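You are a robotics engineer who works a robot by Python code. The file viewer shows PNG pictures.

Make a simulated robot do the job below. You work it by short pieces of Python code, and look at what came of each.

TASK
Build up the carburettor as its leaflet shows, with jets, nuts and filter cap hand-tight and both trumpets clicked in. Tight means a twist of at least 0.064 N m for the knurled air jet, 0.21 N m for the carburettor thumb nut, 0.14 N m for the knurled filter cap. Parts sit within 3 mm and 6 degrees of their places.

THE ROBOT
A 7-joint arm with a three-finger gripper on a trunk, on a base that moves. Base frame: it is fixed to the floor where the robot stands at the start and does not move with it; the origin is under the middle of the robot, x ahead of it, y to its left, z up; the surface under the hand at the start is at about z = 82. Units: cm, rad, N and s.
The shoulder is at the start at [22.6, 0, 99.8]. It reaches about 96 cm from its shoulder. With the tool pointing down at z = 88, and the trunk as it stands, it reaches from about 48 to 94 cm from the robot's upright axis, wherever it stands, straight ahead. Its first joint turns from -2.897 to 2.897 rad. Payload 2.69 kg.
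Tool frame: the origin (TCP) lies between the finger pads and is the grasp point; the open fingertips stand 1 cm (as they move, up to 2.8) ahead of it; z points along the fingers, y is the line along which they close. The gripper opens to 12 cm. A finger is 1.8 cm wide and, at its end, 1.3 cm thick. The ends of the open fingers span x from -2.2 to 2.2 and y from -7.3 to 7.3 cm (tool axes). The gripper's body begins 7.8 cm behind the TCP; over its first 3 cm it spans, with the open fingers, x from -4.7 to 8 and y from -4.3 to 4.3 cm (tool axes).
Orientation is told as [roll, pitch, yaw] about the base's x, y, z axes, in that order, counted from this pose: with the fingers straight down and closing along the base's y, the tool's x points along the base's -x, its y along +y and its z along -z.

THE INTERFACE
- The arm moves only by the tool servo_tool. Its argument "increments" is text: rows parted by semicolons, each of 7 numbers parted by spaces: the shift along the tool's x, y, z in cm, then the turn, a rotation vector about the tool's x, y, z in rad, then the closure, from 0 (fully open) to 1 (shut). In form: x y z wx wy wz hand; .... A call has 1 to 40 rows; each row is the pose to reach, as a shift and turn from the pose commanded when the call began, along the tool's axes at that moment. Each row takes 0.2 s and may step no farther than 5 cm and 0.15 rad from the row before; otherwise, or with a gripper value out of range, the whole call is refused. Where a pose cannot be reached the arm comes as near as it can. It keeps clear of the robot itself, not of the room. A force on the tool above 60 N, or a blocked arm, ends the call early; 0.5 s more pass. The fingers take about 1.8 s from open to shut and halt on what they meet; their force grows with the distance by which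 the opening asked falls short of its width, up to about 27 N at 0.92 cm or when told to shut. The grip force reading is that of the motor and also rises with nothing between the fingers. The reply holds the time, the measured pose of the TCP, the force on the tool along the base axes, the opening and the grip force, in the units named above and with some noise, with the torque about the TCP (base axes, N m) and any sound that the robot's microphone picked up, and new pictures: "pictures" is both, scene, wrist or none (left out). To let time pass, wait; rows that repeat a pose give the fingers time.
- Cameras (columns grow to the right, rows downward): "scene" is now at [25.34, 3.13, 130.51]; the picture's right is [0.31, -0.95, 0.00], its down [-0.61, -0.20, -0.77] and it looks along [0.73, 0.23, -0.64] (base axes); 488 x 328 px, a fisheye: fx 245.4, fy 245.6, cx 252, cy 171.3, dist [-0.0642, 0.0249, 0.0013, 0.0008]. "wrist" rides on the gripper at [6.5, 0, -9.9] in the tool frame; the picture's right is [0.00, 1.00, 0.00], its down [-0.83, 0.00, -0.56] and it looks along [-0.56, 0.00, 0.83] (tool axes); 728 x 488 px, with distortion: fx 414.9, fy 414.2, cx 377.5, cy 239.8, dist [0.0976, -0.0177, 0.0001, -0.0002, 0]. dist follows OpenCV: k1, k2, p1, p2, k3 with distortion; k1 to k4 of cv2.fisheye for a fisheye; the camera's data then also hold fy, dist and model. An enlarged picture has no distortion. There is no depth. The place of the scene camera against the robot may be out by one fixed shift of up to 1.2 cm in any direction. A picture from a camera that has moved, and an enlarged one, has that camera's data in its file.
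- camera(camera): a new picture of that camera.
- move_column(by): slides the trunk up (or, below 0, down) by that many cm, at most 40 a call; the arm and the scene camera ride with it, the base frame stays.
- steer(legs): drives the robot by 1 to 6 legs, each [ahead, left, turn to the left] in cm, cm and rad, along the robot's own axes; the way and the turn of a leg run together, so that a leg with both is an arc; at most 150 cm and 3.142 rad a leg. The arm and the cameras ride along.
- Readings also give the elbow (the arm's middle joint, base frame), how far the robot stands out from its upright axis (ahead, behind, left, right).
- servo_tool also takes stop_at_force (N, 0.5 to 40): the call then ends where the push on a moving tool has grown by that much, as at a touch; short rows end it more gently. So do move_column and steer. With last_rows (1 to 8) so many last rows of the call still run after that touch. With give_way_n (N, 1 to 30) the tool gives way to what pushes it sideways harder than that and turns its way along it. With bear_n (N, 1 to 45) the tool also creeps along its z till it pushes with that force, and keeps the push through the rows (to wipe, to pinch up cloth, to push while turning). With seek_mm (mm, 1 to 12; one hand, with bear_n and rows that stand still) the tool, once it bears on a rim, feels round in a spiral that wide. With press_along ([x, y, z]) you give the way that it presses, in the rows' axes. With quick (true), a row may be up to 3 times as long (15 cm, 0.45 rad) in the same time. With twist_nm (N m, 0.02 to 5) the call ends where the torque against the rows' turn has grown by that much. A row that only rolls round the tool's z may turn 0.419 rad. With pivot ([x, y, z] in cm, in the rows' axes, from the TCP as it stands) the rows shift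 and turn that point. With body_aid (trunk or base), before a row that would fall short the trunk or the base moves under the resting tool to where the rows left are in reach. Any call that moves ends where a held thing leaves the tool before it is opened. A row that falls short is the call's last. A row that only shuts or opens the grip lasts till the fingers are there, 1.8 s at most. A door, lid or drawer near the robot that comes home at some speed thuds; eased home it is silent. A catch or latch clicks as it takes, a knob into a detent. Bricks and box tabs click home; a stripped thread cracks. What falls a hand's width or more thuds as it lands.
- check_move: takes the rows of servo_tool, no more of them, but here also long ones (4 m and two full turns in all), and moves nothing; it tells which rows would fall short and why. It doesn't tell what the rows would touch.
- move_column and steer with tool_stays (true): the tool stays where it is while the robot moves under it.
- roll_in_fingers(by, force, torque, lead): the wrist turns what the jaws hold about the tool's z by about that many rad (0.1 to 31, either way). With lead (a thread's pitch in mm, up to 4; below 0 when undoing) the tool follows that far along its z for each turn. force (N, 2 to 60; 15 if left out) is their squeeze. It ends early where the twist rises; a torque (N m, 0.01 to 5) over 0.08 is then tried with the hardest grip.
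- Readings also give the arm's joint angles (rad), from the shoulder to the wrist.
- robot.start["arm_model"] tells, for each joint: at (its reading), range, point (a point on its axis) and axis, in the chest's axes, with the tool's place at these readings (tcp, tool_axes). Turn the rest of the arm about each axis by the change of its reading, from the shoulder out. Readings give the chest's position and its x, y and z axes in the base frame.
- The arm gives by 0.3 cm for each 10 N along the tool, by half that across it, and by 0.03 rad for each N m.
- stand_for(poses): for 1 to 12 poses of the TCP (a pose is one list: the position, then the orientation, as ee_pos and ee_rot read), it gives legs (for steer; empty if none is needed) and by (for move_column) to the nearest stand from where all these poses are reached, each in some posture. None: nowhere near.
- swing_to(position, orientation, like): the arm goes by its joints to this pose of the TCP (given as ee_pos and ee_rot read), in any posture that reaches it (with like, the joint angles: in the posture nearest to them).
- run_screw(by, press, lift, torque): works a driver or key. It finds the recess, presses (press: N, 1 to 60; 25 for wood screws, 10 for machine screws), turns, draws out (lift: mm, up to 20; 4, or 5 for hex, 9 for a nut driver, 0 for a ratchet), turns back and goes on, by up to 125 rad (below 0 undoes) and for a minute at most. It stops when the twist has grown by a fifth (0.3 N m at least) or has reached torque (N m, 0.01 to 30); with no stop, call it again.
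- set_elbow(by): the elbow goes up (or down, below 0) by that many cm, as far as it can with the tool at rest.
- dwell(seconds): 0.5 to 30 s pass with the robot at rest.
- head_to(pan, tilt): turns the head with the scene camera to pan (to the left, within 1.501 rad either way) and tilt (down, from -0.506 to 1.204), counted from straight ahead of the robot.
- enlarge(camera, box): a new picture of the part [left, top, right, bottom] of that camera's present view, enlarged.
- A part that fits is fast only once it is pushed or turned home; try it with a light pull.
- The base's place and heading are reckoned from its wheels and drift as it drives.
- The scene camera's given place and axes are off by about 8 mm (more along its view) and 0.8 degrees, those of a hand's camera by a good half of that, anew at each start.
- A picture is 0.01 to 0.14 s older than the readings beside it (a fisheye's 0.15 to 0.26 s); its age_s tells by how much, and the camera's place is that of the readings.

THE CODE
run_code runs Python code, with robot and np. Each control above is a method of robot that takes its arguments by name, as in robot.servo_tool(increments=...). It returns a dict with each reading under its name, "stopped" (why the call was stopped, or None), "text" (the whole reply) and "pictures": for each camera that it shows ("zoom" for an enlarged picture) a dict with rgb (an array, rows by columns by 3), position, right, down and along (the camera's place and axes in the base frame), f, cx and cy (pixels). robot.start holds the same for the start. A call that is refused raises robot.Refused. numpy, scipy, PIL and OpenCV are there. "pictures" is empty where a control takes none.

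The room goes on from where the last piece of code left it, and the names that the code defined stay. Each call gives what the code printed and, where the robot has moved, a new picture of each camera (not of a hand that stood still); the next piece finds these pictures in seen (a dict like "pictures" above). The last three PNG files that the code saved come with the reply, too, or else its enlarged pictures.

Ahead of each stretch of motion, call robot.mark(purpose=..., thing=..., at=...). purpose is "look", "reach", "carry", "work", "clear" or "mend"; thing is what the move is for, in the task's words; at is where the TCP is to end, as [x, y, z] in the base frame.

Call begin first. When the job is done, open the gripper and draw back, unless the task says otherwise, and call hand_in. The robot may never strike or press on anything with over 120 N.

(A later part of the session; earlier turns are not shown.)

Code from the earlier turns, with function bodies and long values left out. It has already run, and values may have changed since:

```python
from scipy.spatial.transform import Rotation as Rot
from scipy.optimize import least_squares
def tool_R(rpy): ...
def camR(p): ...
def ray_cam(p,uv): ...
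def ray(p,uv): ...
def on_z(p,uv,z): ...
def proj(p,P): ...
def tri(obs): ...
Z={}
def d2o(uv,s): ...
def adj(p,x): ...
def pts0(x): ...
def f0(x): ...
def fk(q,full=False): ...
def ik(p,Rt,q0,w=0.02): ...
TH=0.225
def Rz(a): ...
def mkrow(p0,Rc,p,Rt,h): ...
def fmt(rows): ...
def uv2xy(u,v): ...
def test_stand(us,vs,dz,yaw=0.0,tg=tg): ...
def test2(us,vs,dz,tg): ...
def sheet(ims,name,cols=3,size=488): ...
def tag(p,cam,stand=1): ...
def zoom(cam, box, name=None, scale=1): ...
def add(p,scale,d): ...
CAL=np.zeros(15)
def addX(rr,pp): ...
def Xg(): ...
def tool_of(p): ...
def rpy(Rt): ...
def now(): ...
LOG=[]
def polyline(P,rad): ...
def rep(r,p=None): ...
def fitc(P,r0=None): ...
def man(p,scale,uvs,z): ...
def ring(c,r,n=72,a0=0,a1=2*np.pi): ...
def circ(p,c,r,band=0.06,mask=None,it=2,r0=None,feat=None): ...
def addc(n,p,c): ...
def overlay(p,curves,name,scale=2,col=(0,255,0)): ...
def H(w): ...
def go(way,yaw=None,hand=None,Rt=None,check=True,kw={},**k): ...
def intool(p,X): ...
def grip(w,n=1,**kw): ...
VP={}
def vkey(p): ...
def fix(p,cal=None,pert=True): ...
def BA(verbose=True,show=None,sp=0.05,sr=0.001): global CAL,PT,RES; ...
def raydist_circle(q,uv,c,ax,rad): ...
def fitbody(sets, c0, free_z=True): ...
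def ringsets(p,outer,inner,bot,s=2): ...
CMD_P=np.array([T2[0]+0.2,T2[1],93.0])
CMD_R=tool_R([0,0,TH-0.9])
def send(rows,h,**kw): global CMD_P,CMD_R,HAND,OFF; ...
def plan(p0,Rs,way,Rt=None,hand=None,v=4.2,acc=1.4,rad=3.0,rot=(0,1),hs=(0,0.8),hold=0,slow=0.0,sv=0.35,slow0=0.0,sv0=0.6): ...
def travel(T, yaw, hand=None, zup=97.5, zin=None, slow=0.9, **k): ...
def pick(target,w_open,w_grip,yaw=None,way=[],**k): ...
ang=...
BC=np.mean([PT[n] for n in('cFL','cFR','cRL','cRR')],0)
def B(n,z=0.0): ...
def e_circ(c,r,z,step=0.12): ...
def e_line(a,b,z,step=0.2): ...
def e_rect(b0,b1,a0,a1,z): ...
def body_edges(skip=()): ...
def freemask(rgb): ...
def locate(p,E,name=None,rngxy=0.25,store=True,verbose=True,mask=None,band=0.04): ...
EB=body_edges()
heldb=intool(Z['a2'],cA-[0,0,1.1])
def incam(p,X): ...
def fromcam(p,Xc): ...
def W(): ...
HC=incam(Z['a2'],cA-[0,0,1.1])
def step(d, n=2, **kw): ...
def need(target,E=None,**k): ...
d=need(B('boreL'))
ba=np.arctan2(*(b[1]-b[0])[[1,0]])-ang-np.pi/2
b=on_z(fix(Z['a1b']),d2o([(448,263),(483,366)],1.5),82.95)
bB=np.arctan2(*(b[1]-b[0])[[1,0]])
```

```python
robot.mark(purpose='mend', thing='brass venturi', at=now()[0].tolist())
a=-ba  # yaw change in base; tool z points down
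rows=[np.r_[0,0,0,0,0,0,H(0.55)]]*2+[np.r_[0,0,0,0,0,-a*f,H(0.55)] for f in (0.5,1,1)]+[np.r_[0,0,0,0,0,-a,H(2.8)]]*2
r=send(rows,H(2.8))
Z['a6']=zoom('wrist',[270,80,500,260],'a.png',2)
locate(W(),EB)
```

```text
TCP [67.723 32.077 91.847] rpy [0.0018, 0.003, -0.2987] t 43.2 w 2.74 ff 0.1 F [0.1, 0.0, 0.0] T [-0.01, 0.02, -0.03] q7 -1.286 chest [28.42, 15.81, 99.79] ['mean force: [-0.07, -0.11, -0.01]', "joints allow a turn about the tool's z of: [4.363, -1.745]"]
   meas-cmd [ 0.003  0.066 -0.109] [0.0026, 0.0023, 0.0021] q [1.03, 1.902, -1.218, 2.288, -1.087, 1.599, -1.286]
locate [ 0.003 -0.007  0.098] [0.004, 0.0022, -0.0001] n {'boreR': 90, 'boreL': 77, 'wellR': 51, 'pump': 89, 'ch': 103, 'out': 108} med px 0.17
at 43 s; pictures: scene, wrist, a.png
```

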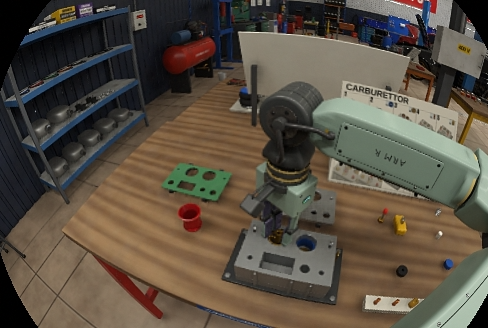

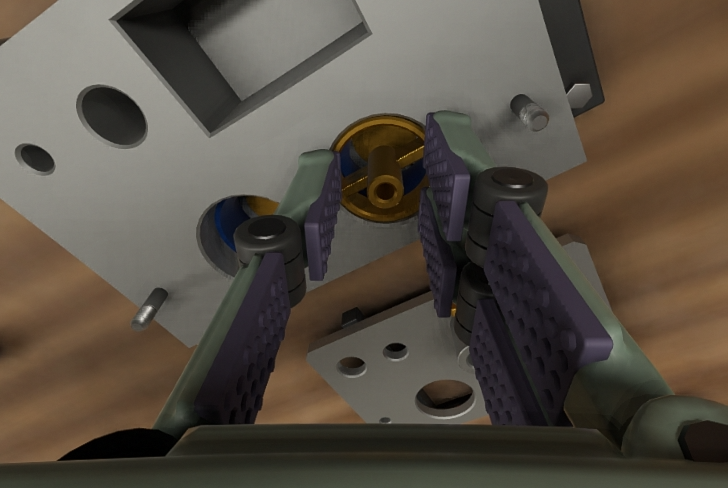

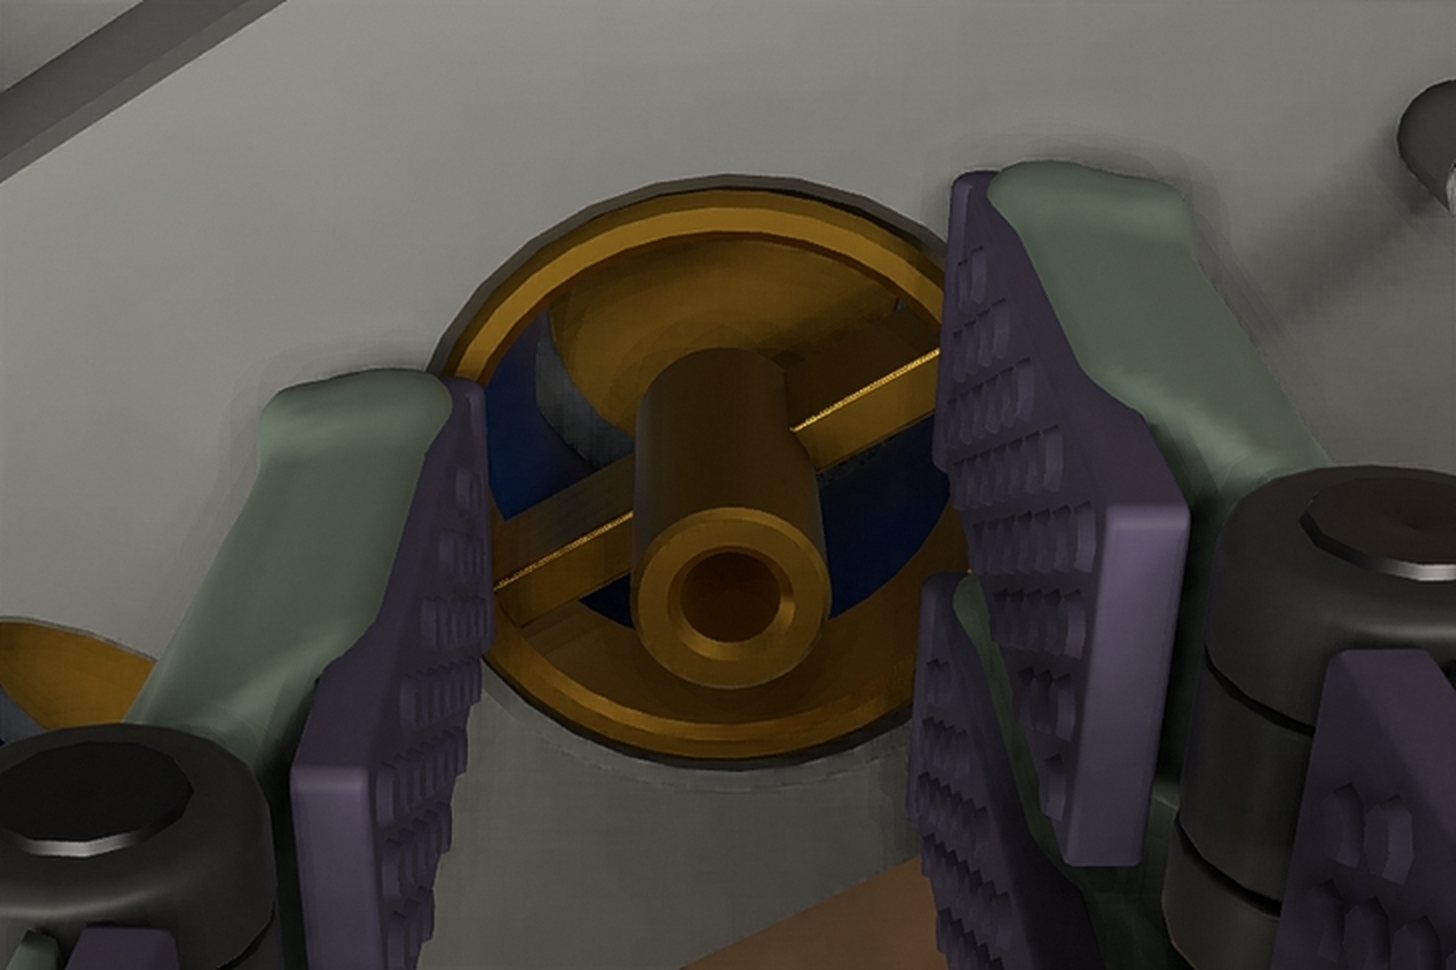

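```python
b=on_z(fix(Z['a6']),d2o([(495,590),(938,351)],2),88.5); print('bar err deg',np.degrees(np.arctan2(*(b[1]-b[0])[[1,0]])-ang-np.pi/2))
CMD_R=Rot.from_rotvec([0.003,0.003,0.002]).as_matrix()@CMD_R; CMD_P=CMD_P+[0.02,0.08,0]; OFF0=np.zeros(3); OFF=np.zeros(3)
T=[81.66,-21.85,89.0]
robot.mark(purpose='reach', thing='brass venturi', at=T)
r=travel(T,-0.54,H(2.8),zup=97,zin=95)
Z['a7']=zoom('wrist',[270,60,500,240],'a.png',2)
```

```text
bar err deg 0.136171851555073
TCP [ 81.42  -21.868  88.95 ] rpy [-0.0041, -0.0005, -0.5368] t 47.9 w 2.74 ff 0.0 F [-0.2, 0.4, 0.6] T [0.03, -0.02, -0.01] q7 -2.653 chest [28.42, 15.82, 99.81] ["joints allow a turn about the tool's z of: [4.014, -0.349]"]
   meas-cmd [-0.24  -0.018 -0.05 ] [-0.0038, 0.0017, 0.0032] q [1.674, 1.751, -1.454, 1.375, -1.417, 1.719, -2.653]
at 48 s; pictures: scene, wrist, a.png
```

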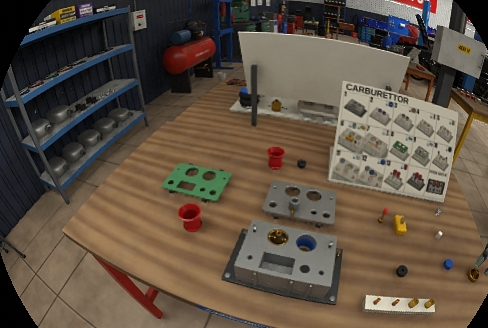

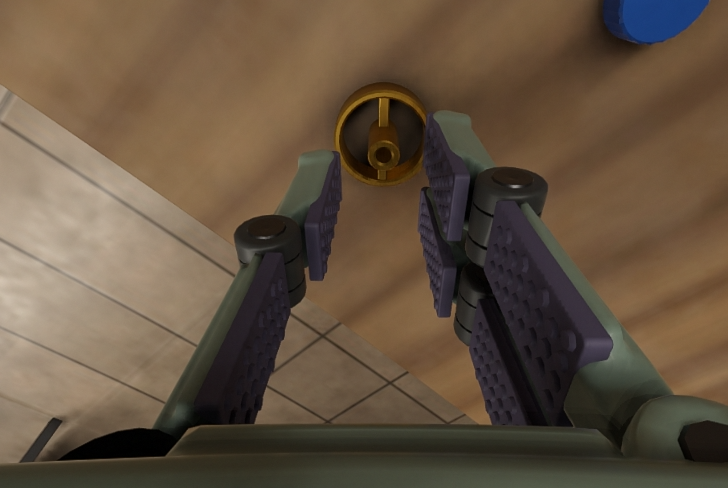

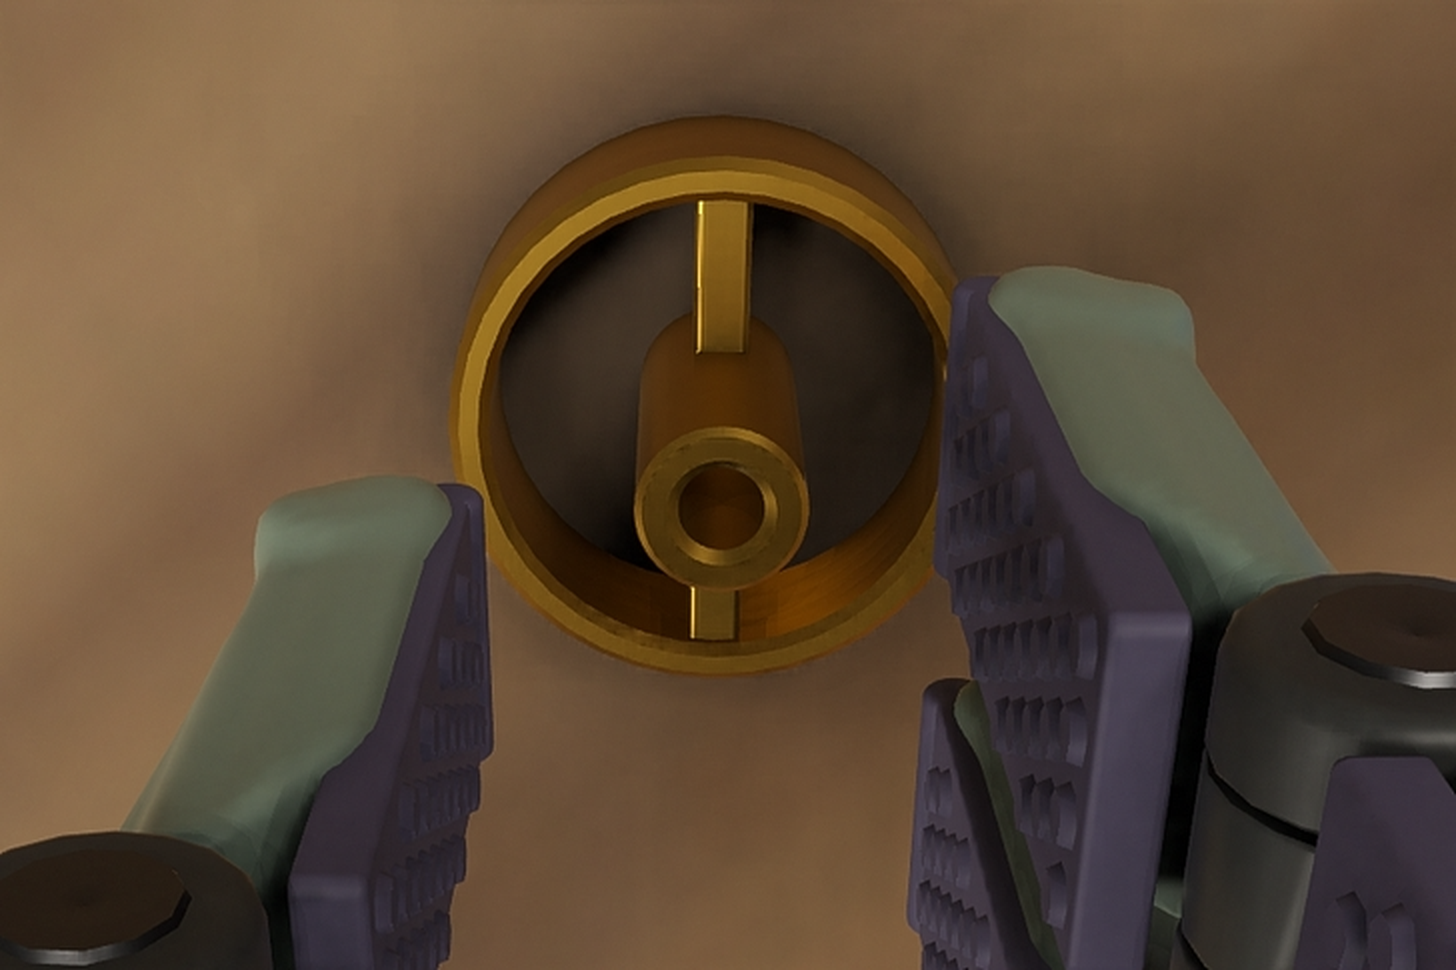

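```python
def man_r(p,scale,uvs,r0,z0):
    c1,r1,_=man(p,scale,uvs,z0); c2,r2,_=man(p,scale,uvs,z0+0.2); z=z0+0.2*(r0-r1)/(r2-r1); c,rr,e=man(p,scale,uvs,z); return c,e
c,e=man_r(Z['a7'],2,[(450,420),(722,156),(715,676),(530,232),(905,226),(540,615),(890,612)],2.0,83.05); print(c,e,man(Z['a7'],2,[(635,508),(809,508),(722,427),(722,590)],c[2]+1.5))
c=man(Z['a7'],2,[(450,420),(722,156),(715,676),(530,232),(905,226),(540,615),(890,612)],(c[2]+83.05)/2)[0]
d=c-[0,0,1.1]-fromcam(Z['a7'],HC); print(d)
robot.mark(purpose='reach', thing='brass venturi', at=(now()[0]+d).tolist())
r=pick(CMD_P+d,2.4,0.45)
Z['a8']=zoom('wrist',[270,80,500,260],'a.png',2)
```

```text
[ 81.299 -21.77   83.068] 0.006651120042014291 (array([ 81.3  , -21.757,  84.568]), np.float64(0.5971612225984546), np.float64(0.002354190993705374))
[-0.168  0.068 -2.784]
TCP [ 81.31  -21.678  86.135] rpy [-0.0039, -0.0027, -0.537] t 49.6 w 0.81 ff 12.0 F [-0.5, -1.2, -0.1] T [-0.06, -0.02, 0.01] q7 -2.639 chest [28.42, 15.81, 99.8] ['mean force: [0.06, -0.12, 0.24]', "joints allow a turn about the tool's z of: [4.887, -0.349]"]
   meas-cmd [-0.183  0.104 -0.081] [-0.0047, -0.0004, 0.003] q [1.688, 1.716, -1.482, 1.41, -1.443, 1.682, -2.639]
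at 50 s; pictures: scene, wrist, a.png
```

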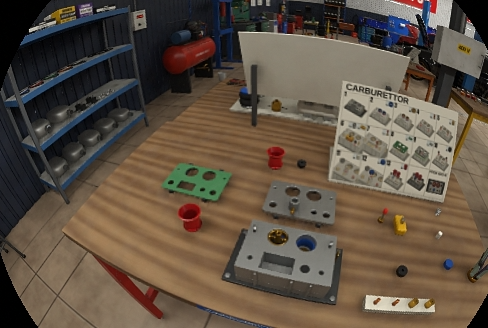

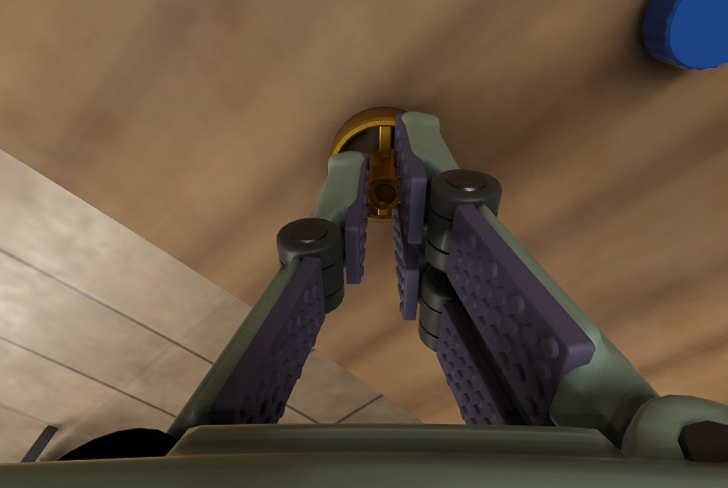

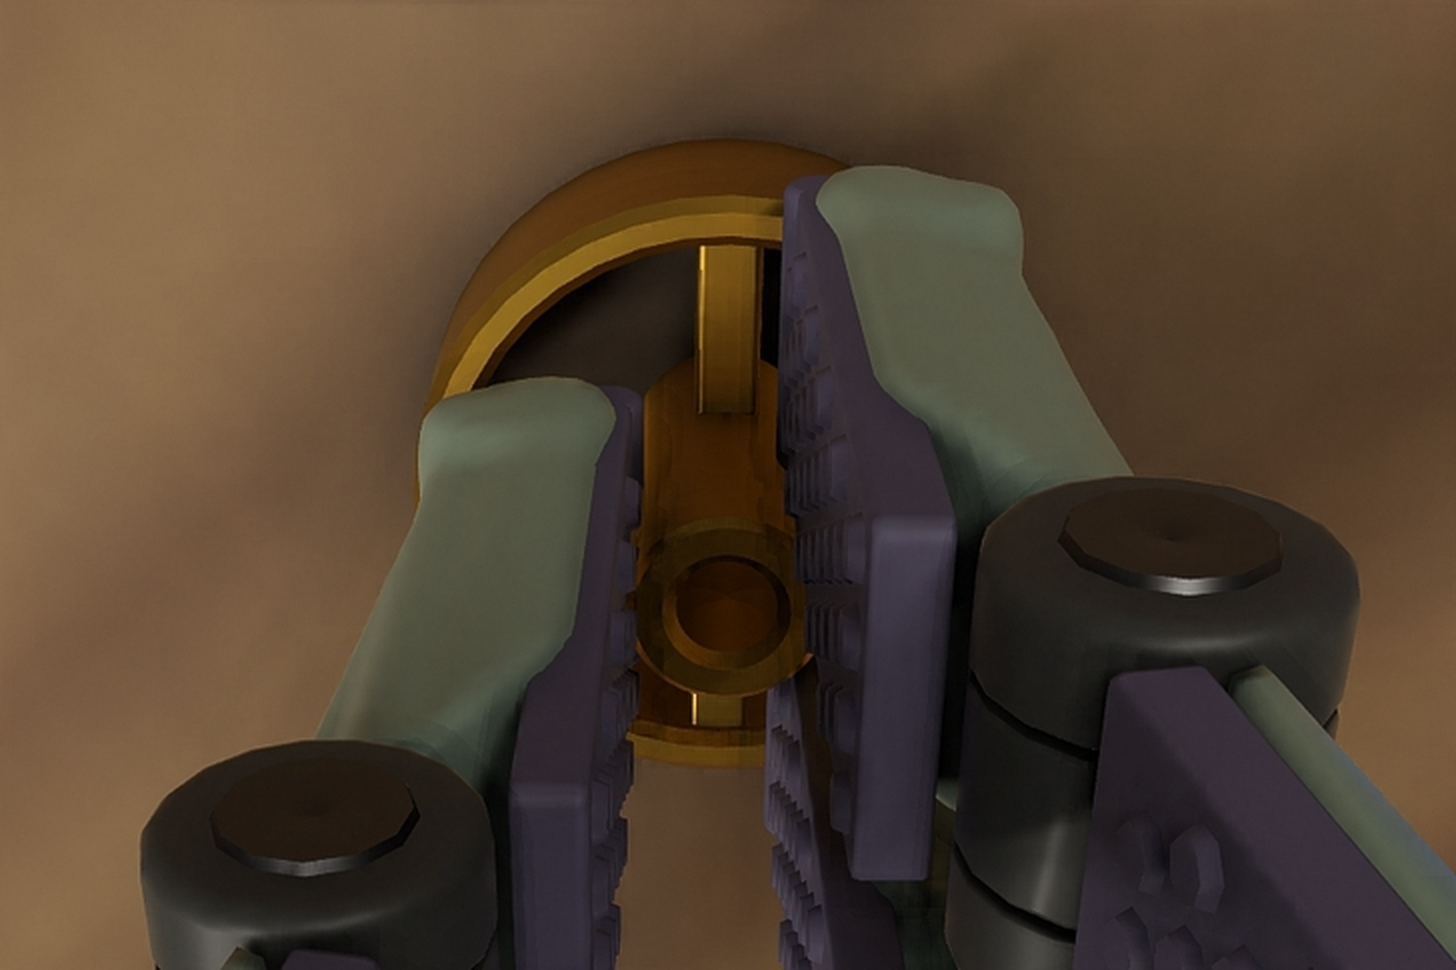

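```python
b=on_z(fix(Z['a8']),d2o([(730,246),(719,724)],2),82.9); bB=np.arctan2(*(b[1]-b[0])[[1,0]]); dy=(ang-np.pi/2)-bB; print(bB,dy)
yaw=-0.54+dy; T=B('boreR',0.45)-tool_R([0,0,yaw])@heldb
robot.mark(purpose='carry', thing='brass venturi', at=T.tolist())
r=travel(T,yaw,zup=97,zin=98,slow0=0.5)
d=need(B('boreR'),E=body_edges(skip=('boreL',)))
Z['a9']=zoom('wrist',[270,80,500,260],'a.png',2)
```

```text
-0.5383156159242127 -0.7981359332046968
TCP [68.792 26.644 93.469] rpy [0.0025, -0.0003, -1.3385] t 54.3 w 0.81 ff 11.4 F [0.3, -0.7, 0.4] T [-0.02, -0.01, -0.02] q7 -0.407 chest [28.42, 15.81, 99.74] ["joints allow a turn about the tool's z of: [0.698, -2.793]"]
   meas-cmd [-0.188  0.029 -0.106] [0.0003, -0.0025, -0.0004] q [1.211, 1.911, -1.161, 2.292, -1.051, 1.632, -0.407]
locate [-0.007 -0.034  0.094] [0.0001, -0.0057, 0.0013] n {'boreR': 38, 'wellR': 48, 'pump': 88, 'ch': 95, 'out': 104} med px 0.22
need [ 0.093 -0.    -0.449]
at 54 s; pictures: scene, wrist, a.png
```

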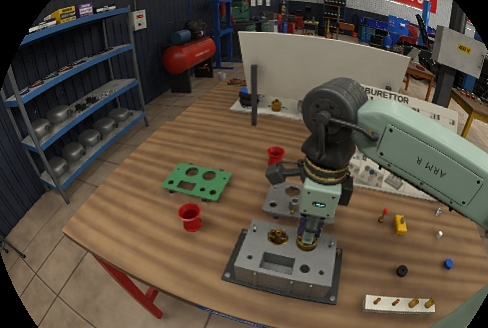

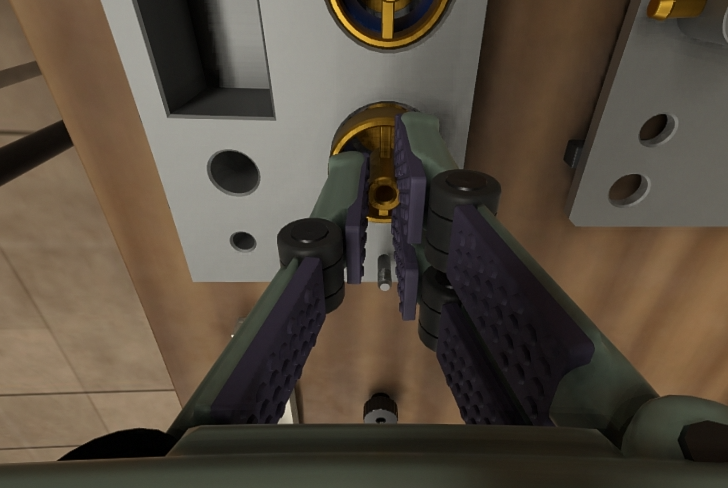

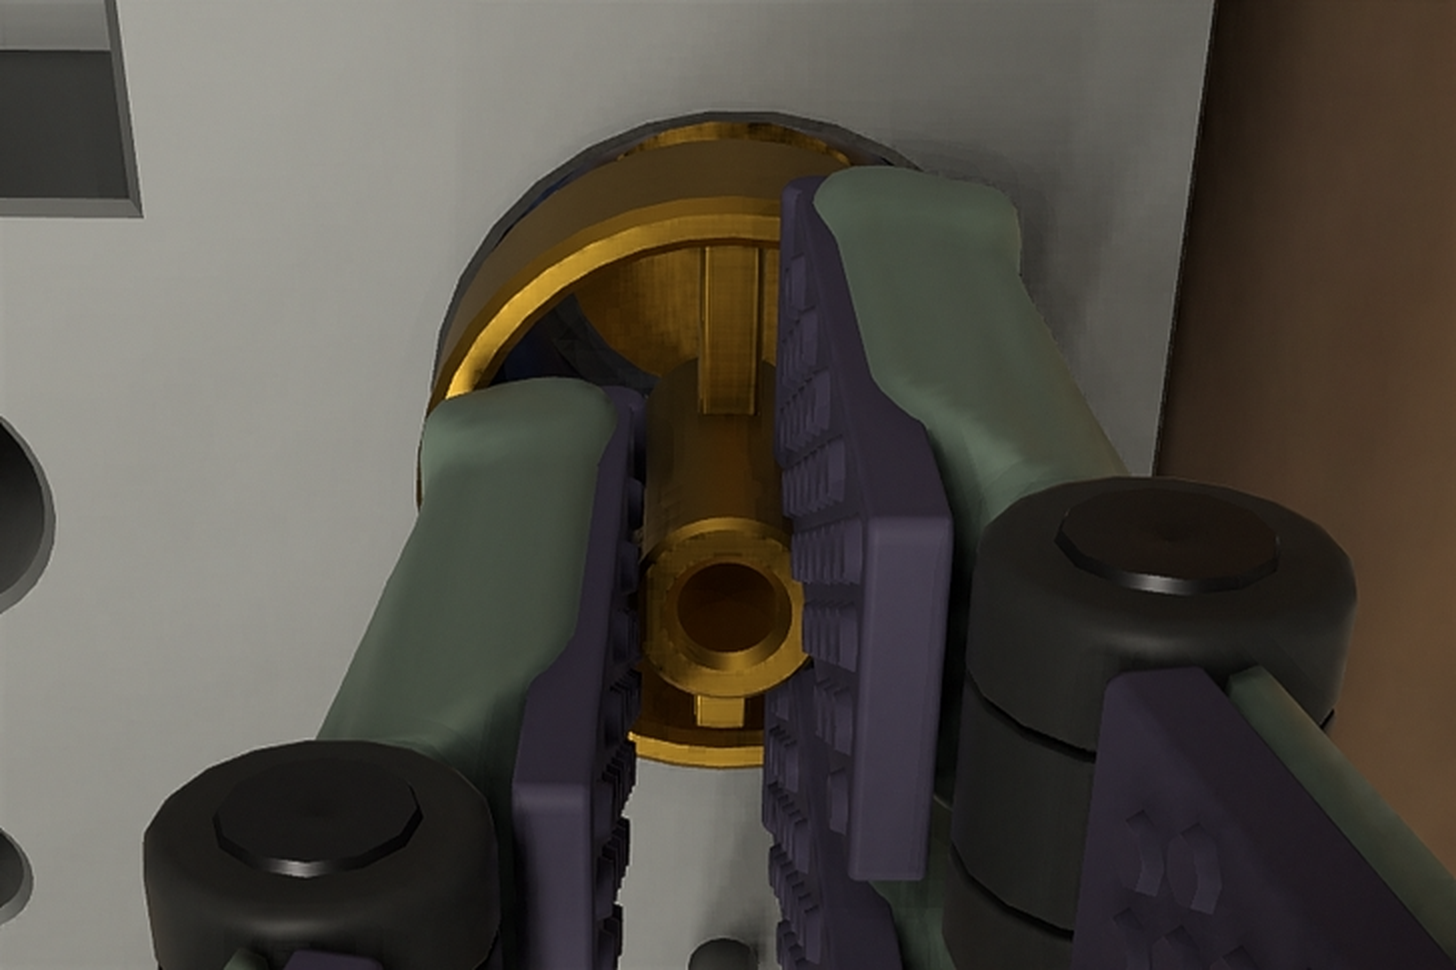

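```python
def lower(d,depth,clear=0.12,f=7,v=0.35,gain=1.0):
    # take out the sideways error above the mouth, then go straight down
    l=np.array([d[0]*gain,d[1]*gain,0]); 
    return go([CMD_P+l+[0,0,min(d[2]+clear+0.1,-0.02)],CMD_P+l+[0,0,d[2]-depth]],v=v,acc=0.35,rad=0.03,slow0=abs(d[2]),sv0=0.2,kw=dict(stop_at_force=f))
robot.mark(purpose='carry', thing='brass venturi', at=(now()[0]+d-[0,0,1.15]).tolist())
r=lower(d,1.17)
d=need(B('boreR'),E=body_edges(skip=('boreL',)))
if not r['stopped']:
    robot.mark(purpose='clear', thing='brass venturi', at=now()[0].tolist())
    r=grip(2.4,2)
Z['a10']=zoom('wrist',[270,80,500,260],'a.png',2)
```

```text
TCP [68.926 26.554 91.907] rpy [0.0019, -0.0045, -1.3371] t 56.0 w 0.81 ff 11.7 F [0.3, 0.0, -0.8] T [0.0, 0.0, -0.03] q7 -0.401 chest [28.43, 15.82, 99.74] ["joints allow a turn about the tool's z of: [0.873, -2.793]"]
   meas-cmd [-0.148 -0.061 -0.049] [-0.004, -0.0029, 0.0011] q [1.21, 1.895, -1.199, 2.313, -1.087, 1.609, -0.401]
locate [-0.006 -0.02   0.059] [0.0042, -0.0057, -0.0002] n {'boreR': 41, 'wellR': 48, 'pump': 87, 'ch': 95, 'out': 108} med px 0.22
need [-0.033  0.036  1.173]
TCP [68.926 26.555 91.906] rpy [0.002, -0.0044, -1.337] t 57.0 w 2.42 ff 0.0 F [-0.6, -0.2, 0.2] T [0.0, -0.02, 0.03] q7 -0.401 chest [28.42, 15.81, 99.74] ['mean force: [0.05, -0.11, -0.15]', "joints allow a turn about the tool's z of: [0.873, -2.793]"]
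   meas-cmd [-0.147 -0.06  -0.05 ] [-0.0038, -0.003, 0.0011] q [1.21, 1.895, -1.199, 2.313, -1.087, 1.609, -0.401]
at 57 s; pictures: scene, wrist, a.png
```

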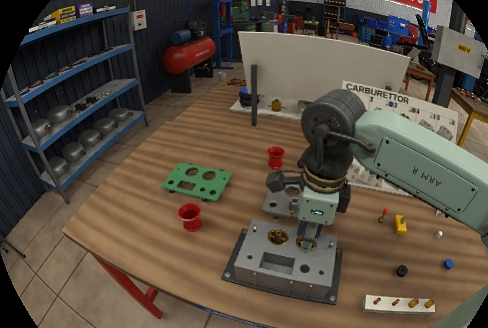

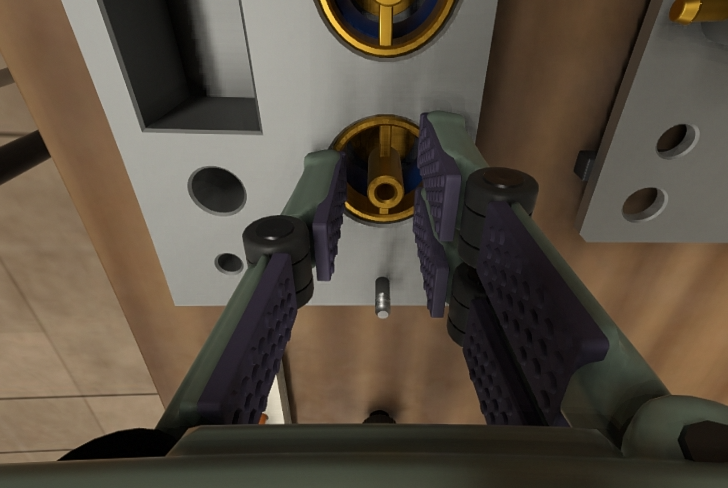

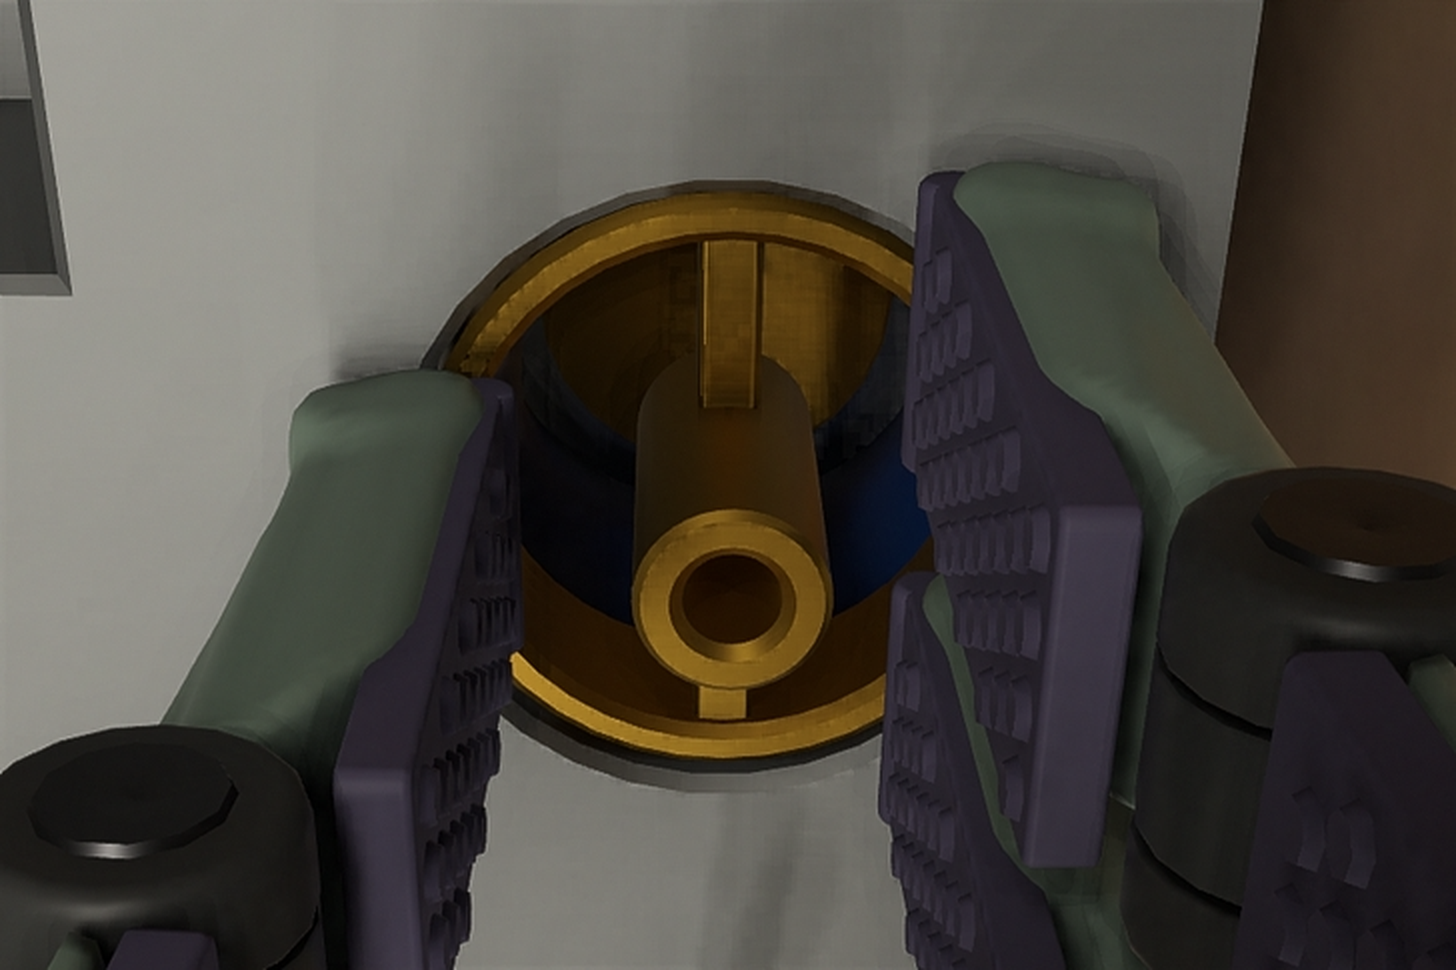

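```python
pT,RT=tool_of(Z['a2']); q=fix(Z['a2'],pert=False)
for zt in (2.7,):
    P=on_z(q,d2o([(783,185),(777,452),(643,398),(767,697),(765,805)],2),pT[2]-zt); print(np.array([intool(Z['a2'],x) for x in P]))
print(man(Z['w_rack'],1.5,[(808,203),(845,203),(826,186),(826,222)],85.6), man(Z['w_rack'],1.5,[(804,172),(852,172),(828,149)],83.72))
print(man(Z['w_rack'],1.5,[(373,297),(447,297),(410,263),(410,331)],85.85))
# refine the hand camera's rotation from the located views
rv=[];tv=[]
for r_,w in LOG:
    if np.linalg.norm(tool_of(w)[0][:2]-BC[:2])<8:
        x=locate(w,body_edges(skip=('boreL','boreR')),store=False,verbose=False); Rq=camR(fix(w,pert=False)); rv.append((Rq,x))
A=np.concatenate([np.c_[Rq,np.eye(3)] for Rq,x in rv]); bb=np.concatenate([x[3:] for Rq,x in rv]); reg=np.diag([0.05]*3+[0.4]*3)
s=np.linalg.lstsq(np.r_[A,reg],np.r_[bb,np.zeros(6)],rcond=None)[0]; print('rot cam/world',s.round(4).tolist(),np.std(A@s-bb))
bt=np.concatenate([x[:3] for Rq,x in rv]); s2=np.linalg.lstsq(np.r_[A,np.diag([0.4]*6)],np.r_[bt,np.zeros(6)],rcond=None)[0]; print('trans cam/world',s2,np.std(A@s2-bt))
```

```text
[[ 2.194  0.341  2.71 ]
 [ 0.533  0.361  2.702]
 [ 0.879 -0.472  2.704]
 [-1.208  0.351  2.694]
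 [-2.054  0.363  2.691]]
(array([64.816,  7.782, 85.6  ]), np.float64(0.38383311736748205), np.float64(0.0028559479644391095)) (array([64.827,  7.782, 83.72 ]), np.float64(0.513231625367976), np.float64(1.549316230864406e-12))
(array([66.885, -0.959, 85.85 ]), np.float64(0.775749217707761), np.float64(0.0011412747041750215))
rot cam/world [0.0028, 0.0023, 0.0013, 0.0006, -0.0018, 0.0002] 0.001221572695667715
trans cam/world [-0.034 -0.013 -0.034  0.013 -0.048  0.016] 0.053523727086388986
at 57 s; pictures: none, as the robot has not moved
```

```python
CAL=CAL.copy(); CAL[3:6]+=s[:3]; CAL[:3]+=s2[:3]*0.7; VP.clear()
BC_old=BC.copy()
pT,RT=tool_of(Z['a2']); q=fix(Z['a2'],pert=False)
P=on_z(q,d2o([(783,185),(777,452),(643,398),(767,697),(765,805)],2),pT[2]-2.7); Pt=np.array([intool(Z['a2'],x) for x in P]); print(Pt)
pT,RT=tool_of(Z['w6']); q=fix(Z['w6'],pert=False)
P=on_z(q,d2o([(969,279),(951,440),(943,506),(927,635),(485,394),(496,540)],2),pT[2]-2.75); Pt2=np.array([intool(Z['w6'],x) for x in P]); print(Pt2, Pt2[:4].mean(0),Pt2[4:].mean(0))
```

```text
[[ 2.25   0.353  2.71 ]
 [ 0.591  0.373  2.703]
 [ 0.937 -0.46   2.704]
 [-1.149  0.363  2.695]
 [-1.992  0.375  2.691]]
[[ 2.273  2.508  2.753]
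 [ 0.489  2.531  2.752]
 [-0.322  2.534  2.752]
 [-2.064  2.536  2.751]
 [ 0.981 -2.579  2.748]
 [-0.8   -2.602  2.747]] [0.094 2.527 2.752] [ 0.091 -2.59   2.748]
at 57 s; pictures: none, as the robot has not moved
```

```python
for k,ringuv,tubeuv in [('a2',[(725,198),(432,400),(540,257),(725,770),(640,757),(620,218)],[(727,519),(727,701),(637,610),(660,552),(790,678)]),('a8',[(725,195),(432,400),(540,255),(725,767),(640,754),(620,216)],[(727,515),(727,695),(637,606),(660,548),(790,672)])]:
    c,e=man_r(Z[k],2,ringuv,2.0,83.05); t=man(Z[k],2,tubeuv,c[2]+1.5); print(intool(Z[k],c),intool(Z[k],t[0]),t[1])
PADC=np.array([0.05,-0.035,0])
GX=np.array([0.65,0,0])+PADC
yaw=TH-0.8; Rt=tool_R([0,0,yaw]); T=np.r_[PT['tube1'][:2],89.3]-Rt@GX+[0.12,0,0]
robot.mark(purpose='reach', thing='copper tube', at=T.tolist())
r=travel(T,yaw,H(2.0),zup=95.5,zin=94)
Z['t1']=zoom('wrist',[290,70,480,230],'a.png',2)
```

```text
[0.044 0.076 3.112] [0.053 0.098 1.612] 0.5845664569432292
[0.074 0.087 3.086] [0.097 0.093 1.586] 0.5784080163202145
TCP [65.388  7.499 89.324] rpy [0.0042, 0.0005, -0.5738] t 60.0 w 2.01 ff 0.0 F [0.4, 0.2, -0.5] T [-0.01, 0.03, 0.0] q7 -1.73 chest [28.42, 15.81, 99.79] ["joints allow a turn about the tool's z of: [0.698, -1.396]"]
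   meas-cmd [-0.143  0.059  0.024] [0.0038, -0.0019, 0.0012] q [1.873, 1.78, -1.194, 2.428, -1.148, 1.646, -1.73]
at 60 s; pictures: scene, wrist, a.png
```

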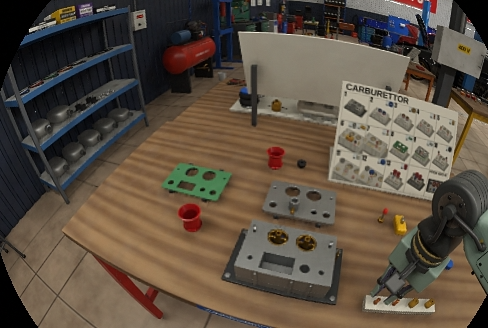

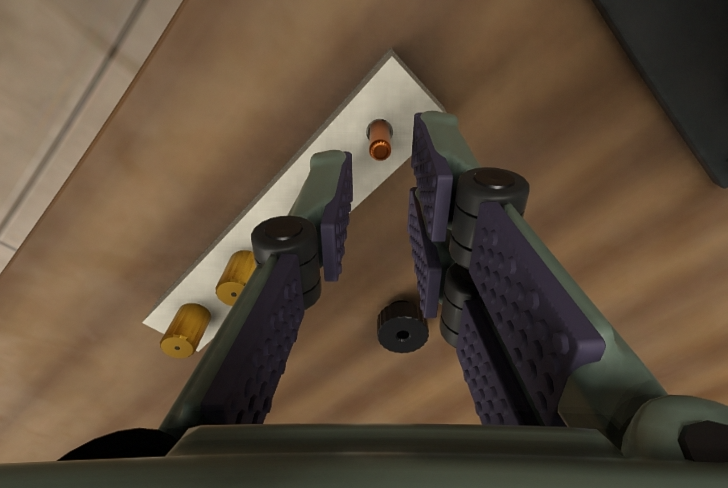

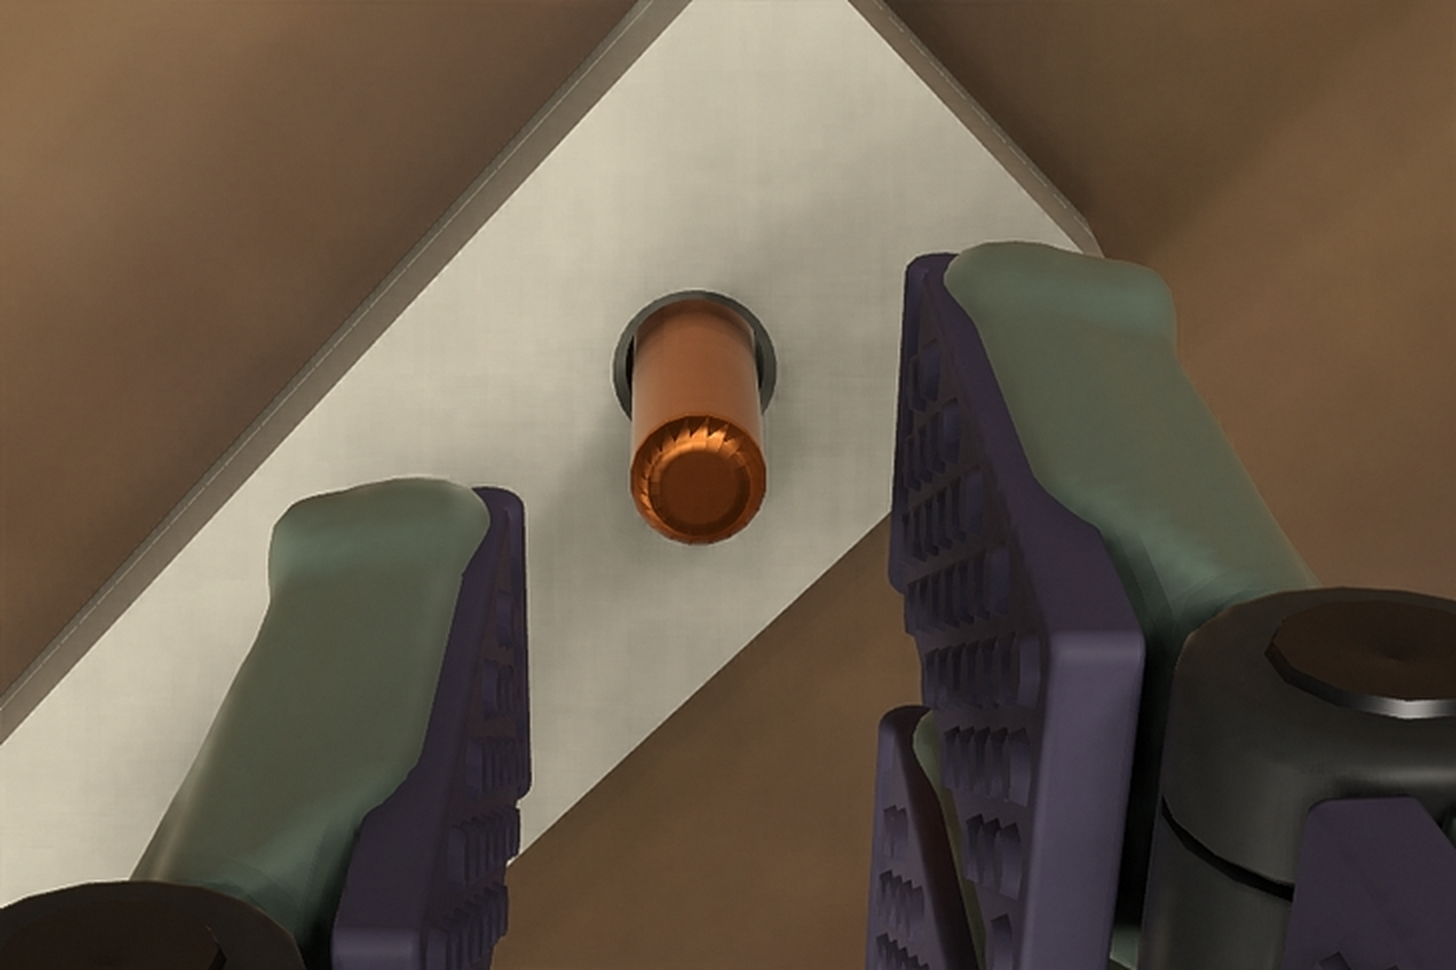

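```python
def locpts(obs,sp=0.08,sr=0.0012,store=True):
    p=obs[0][0]; 
    def f(x):
        r=[]
        for pic,uv,X in obs:
            q=fix(pic,pert=False); q['position']=q['position']+x[:3]; q['right'],q['down'],q['along']=(Rot.from_rotvec(x[3:]).as_matrix()@camR(q)).T
            c=camR(q).T@(X-q['position']); r+=list((c[:2]/c[2]-ray_cam(pic,uv)[0,:2])*c[2]/0.03)
        return np.r_[r,x[:3]/sp,x[3:]/sr]
    s_=least_squares(f,np.zeros(6),loss='soft_l1',x_scale=[.1]*3+[.002]*3); print('locpts',s_.x[:3],s_.x[3:].round(4).tolist(),'res cm',(s_.fun[:-6]*0.03).round(2))
    if store: VP[vkey(p)]=s_.x
    return s_.x
w=W()
locpts([(w,(391.3,48.5),PT['rackFL']),(w,(143,322),PT['rackFR']),(w,(234,294),PT['jet1']),(w,(177.3,347.3),PT['jet2']),(w,(403,336),PT['nutA']),(Z['t1'],d2o((699,488),2),PT['tube1'])])
top=on_z(fix(Z['t1']),d2o((699,488),2),85.64); print(top, man(Z['t1'],2,[(630,480),(767,480),(699,415),(699,544)],85.54), man(Z['t1'],2,[(613,370),(776,370),(695,290)],83.72))
GX=np.array([0.65+0.06,-0.035,0])
def tool2cam(Xt):
    p=W(); a,b=tool_of(p); q=fix(p,pert=False); return camR(q).T@(a+b@np.array(Xt,float)-q['position'])
d=top-fromcam(w,tool2cam(GX+[0,0,1.5])); print(d)
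```

```text
locpts [ 0.055 -0.049  0.011] [-0.0008, 0.0, -0.0001] res cm [ 0.02  0.23 -0.01  0.03 -0.01 -0.01  0.01  0.02 -0.03 -0.06  0.02 -0.06]
[64.849  7.746 85.64 ] (array([64.843,  7.748, 85.54 ]), np.float64(0.3978791501464839), np.float64(0.002356418234408547)) (array([64.82 ,  7.763, 83.72 ]), np.float64(0.5240990347770544), np.float64(3.63342689269075e-12))
[ 0.019 -0.056 -2.197]
at 60 s; pictures: none, as the robot has not moved
```

```python
robot.mark(purpose='reach', thing='copper tube', at=(now()[0]+d).tolist())
r=pick(CMD_P+d,1.7,0.4,v=1.0)
Z['t2']=zoom('wrist',[290,90,480,250],'a.png',2)
Z['st2']=zoom('scene',[355,270,400,315],'b.png',2)
```

```text
TCP [65.346  7.51  87.118] rpy [0.0045, -0.0001, -0.5735] t 62.2 w 0.80 ff 21.9 F [-0.1, -0.5, -0.3] T [-0.03, 0.02, -0.02] q7 -1.728 chest [28.51, 15.71, 99.9] ['mean force: [0.0, -0.36, 0.08]', "joints allow a turn about the tool's z of: [1.047, -1.396]"]
   meas-cmd [-0.205  0.125  0.015] [0.0038, -0.0025, 0.0015] q [1.876, 1.766, -1.264, 2.452, -1.208, 1.606, -1.728]
at 62 s; pictures: scene, wrist, a.png, b.png
```

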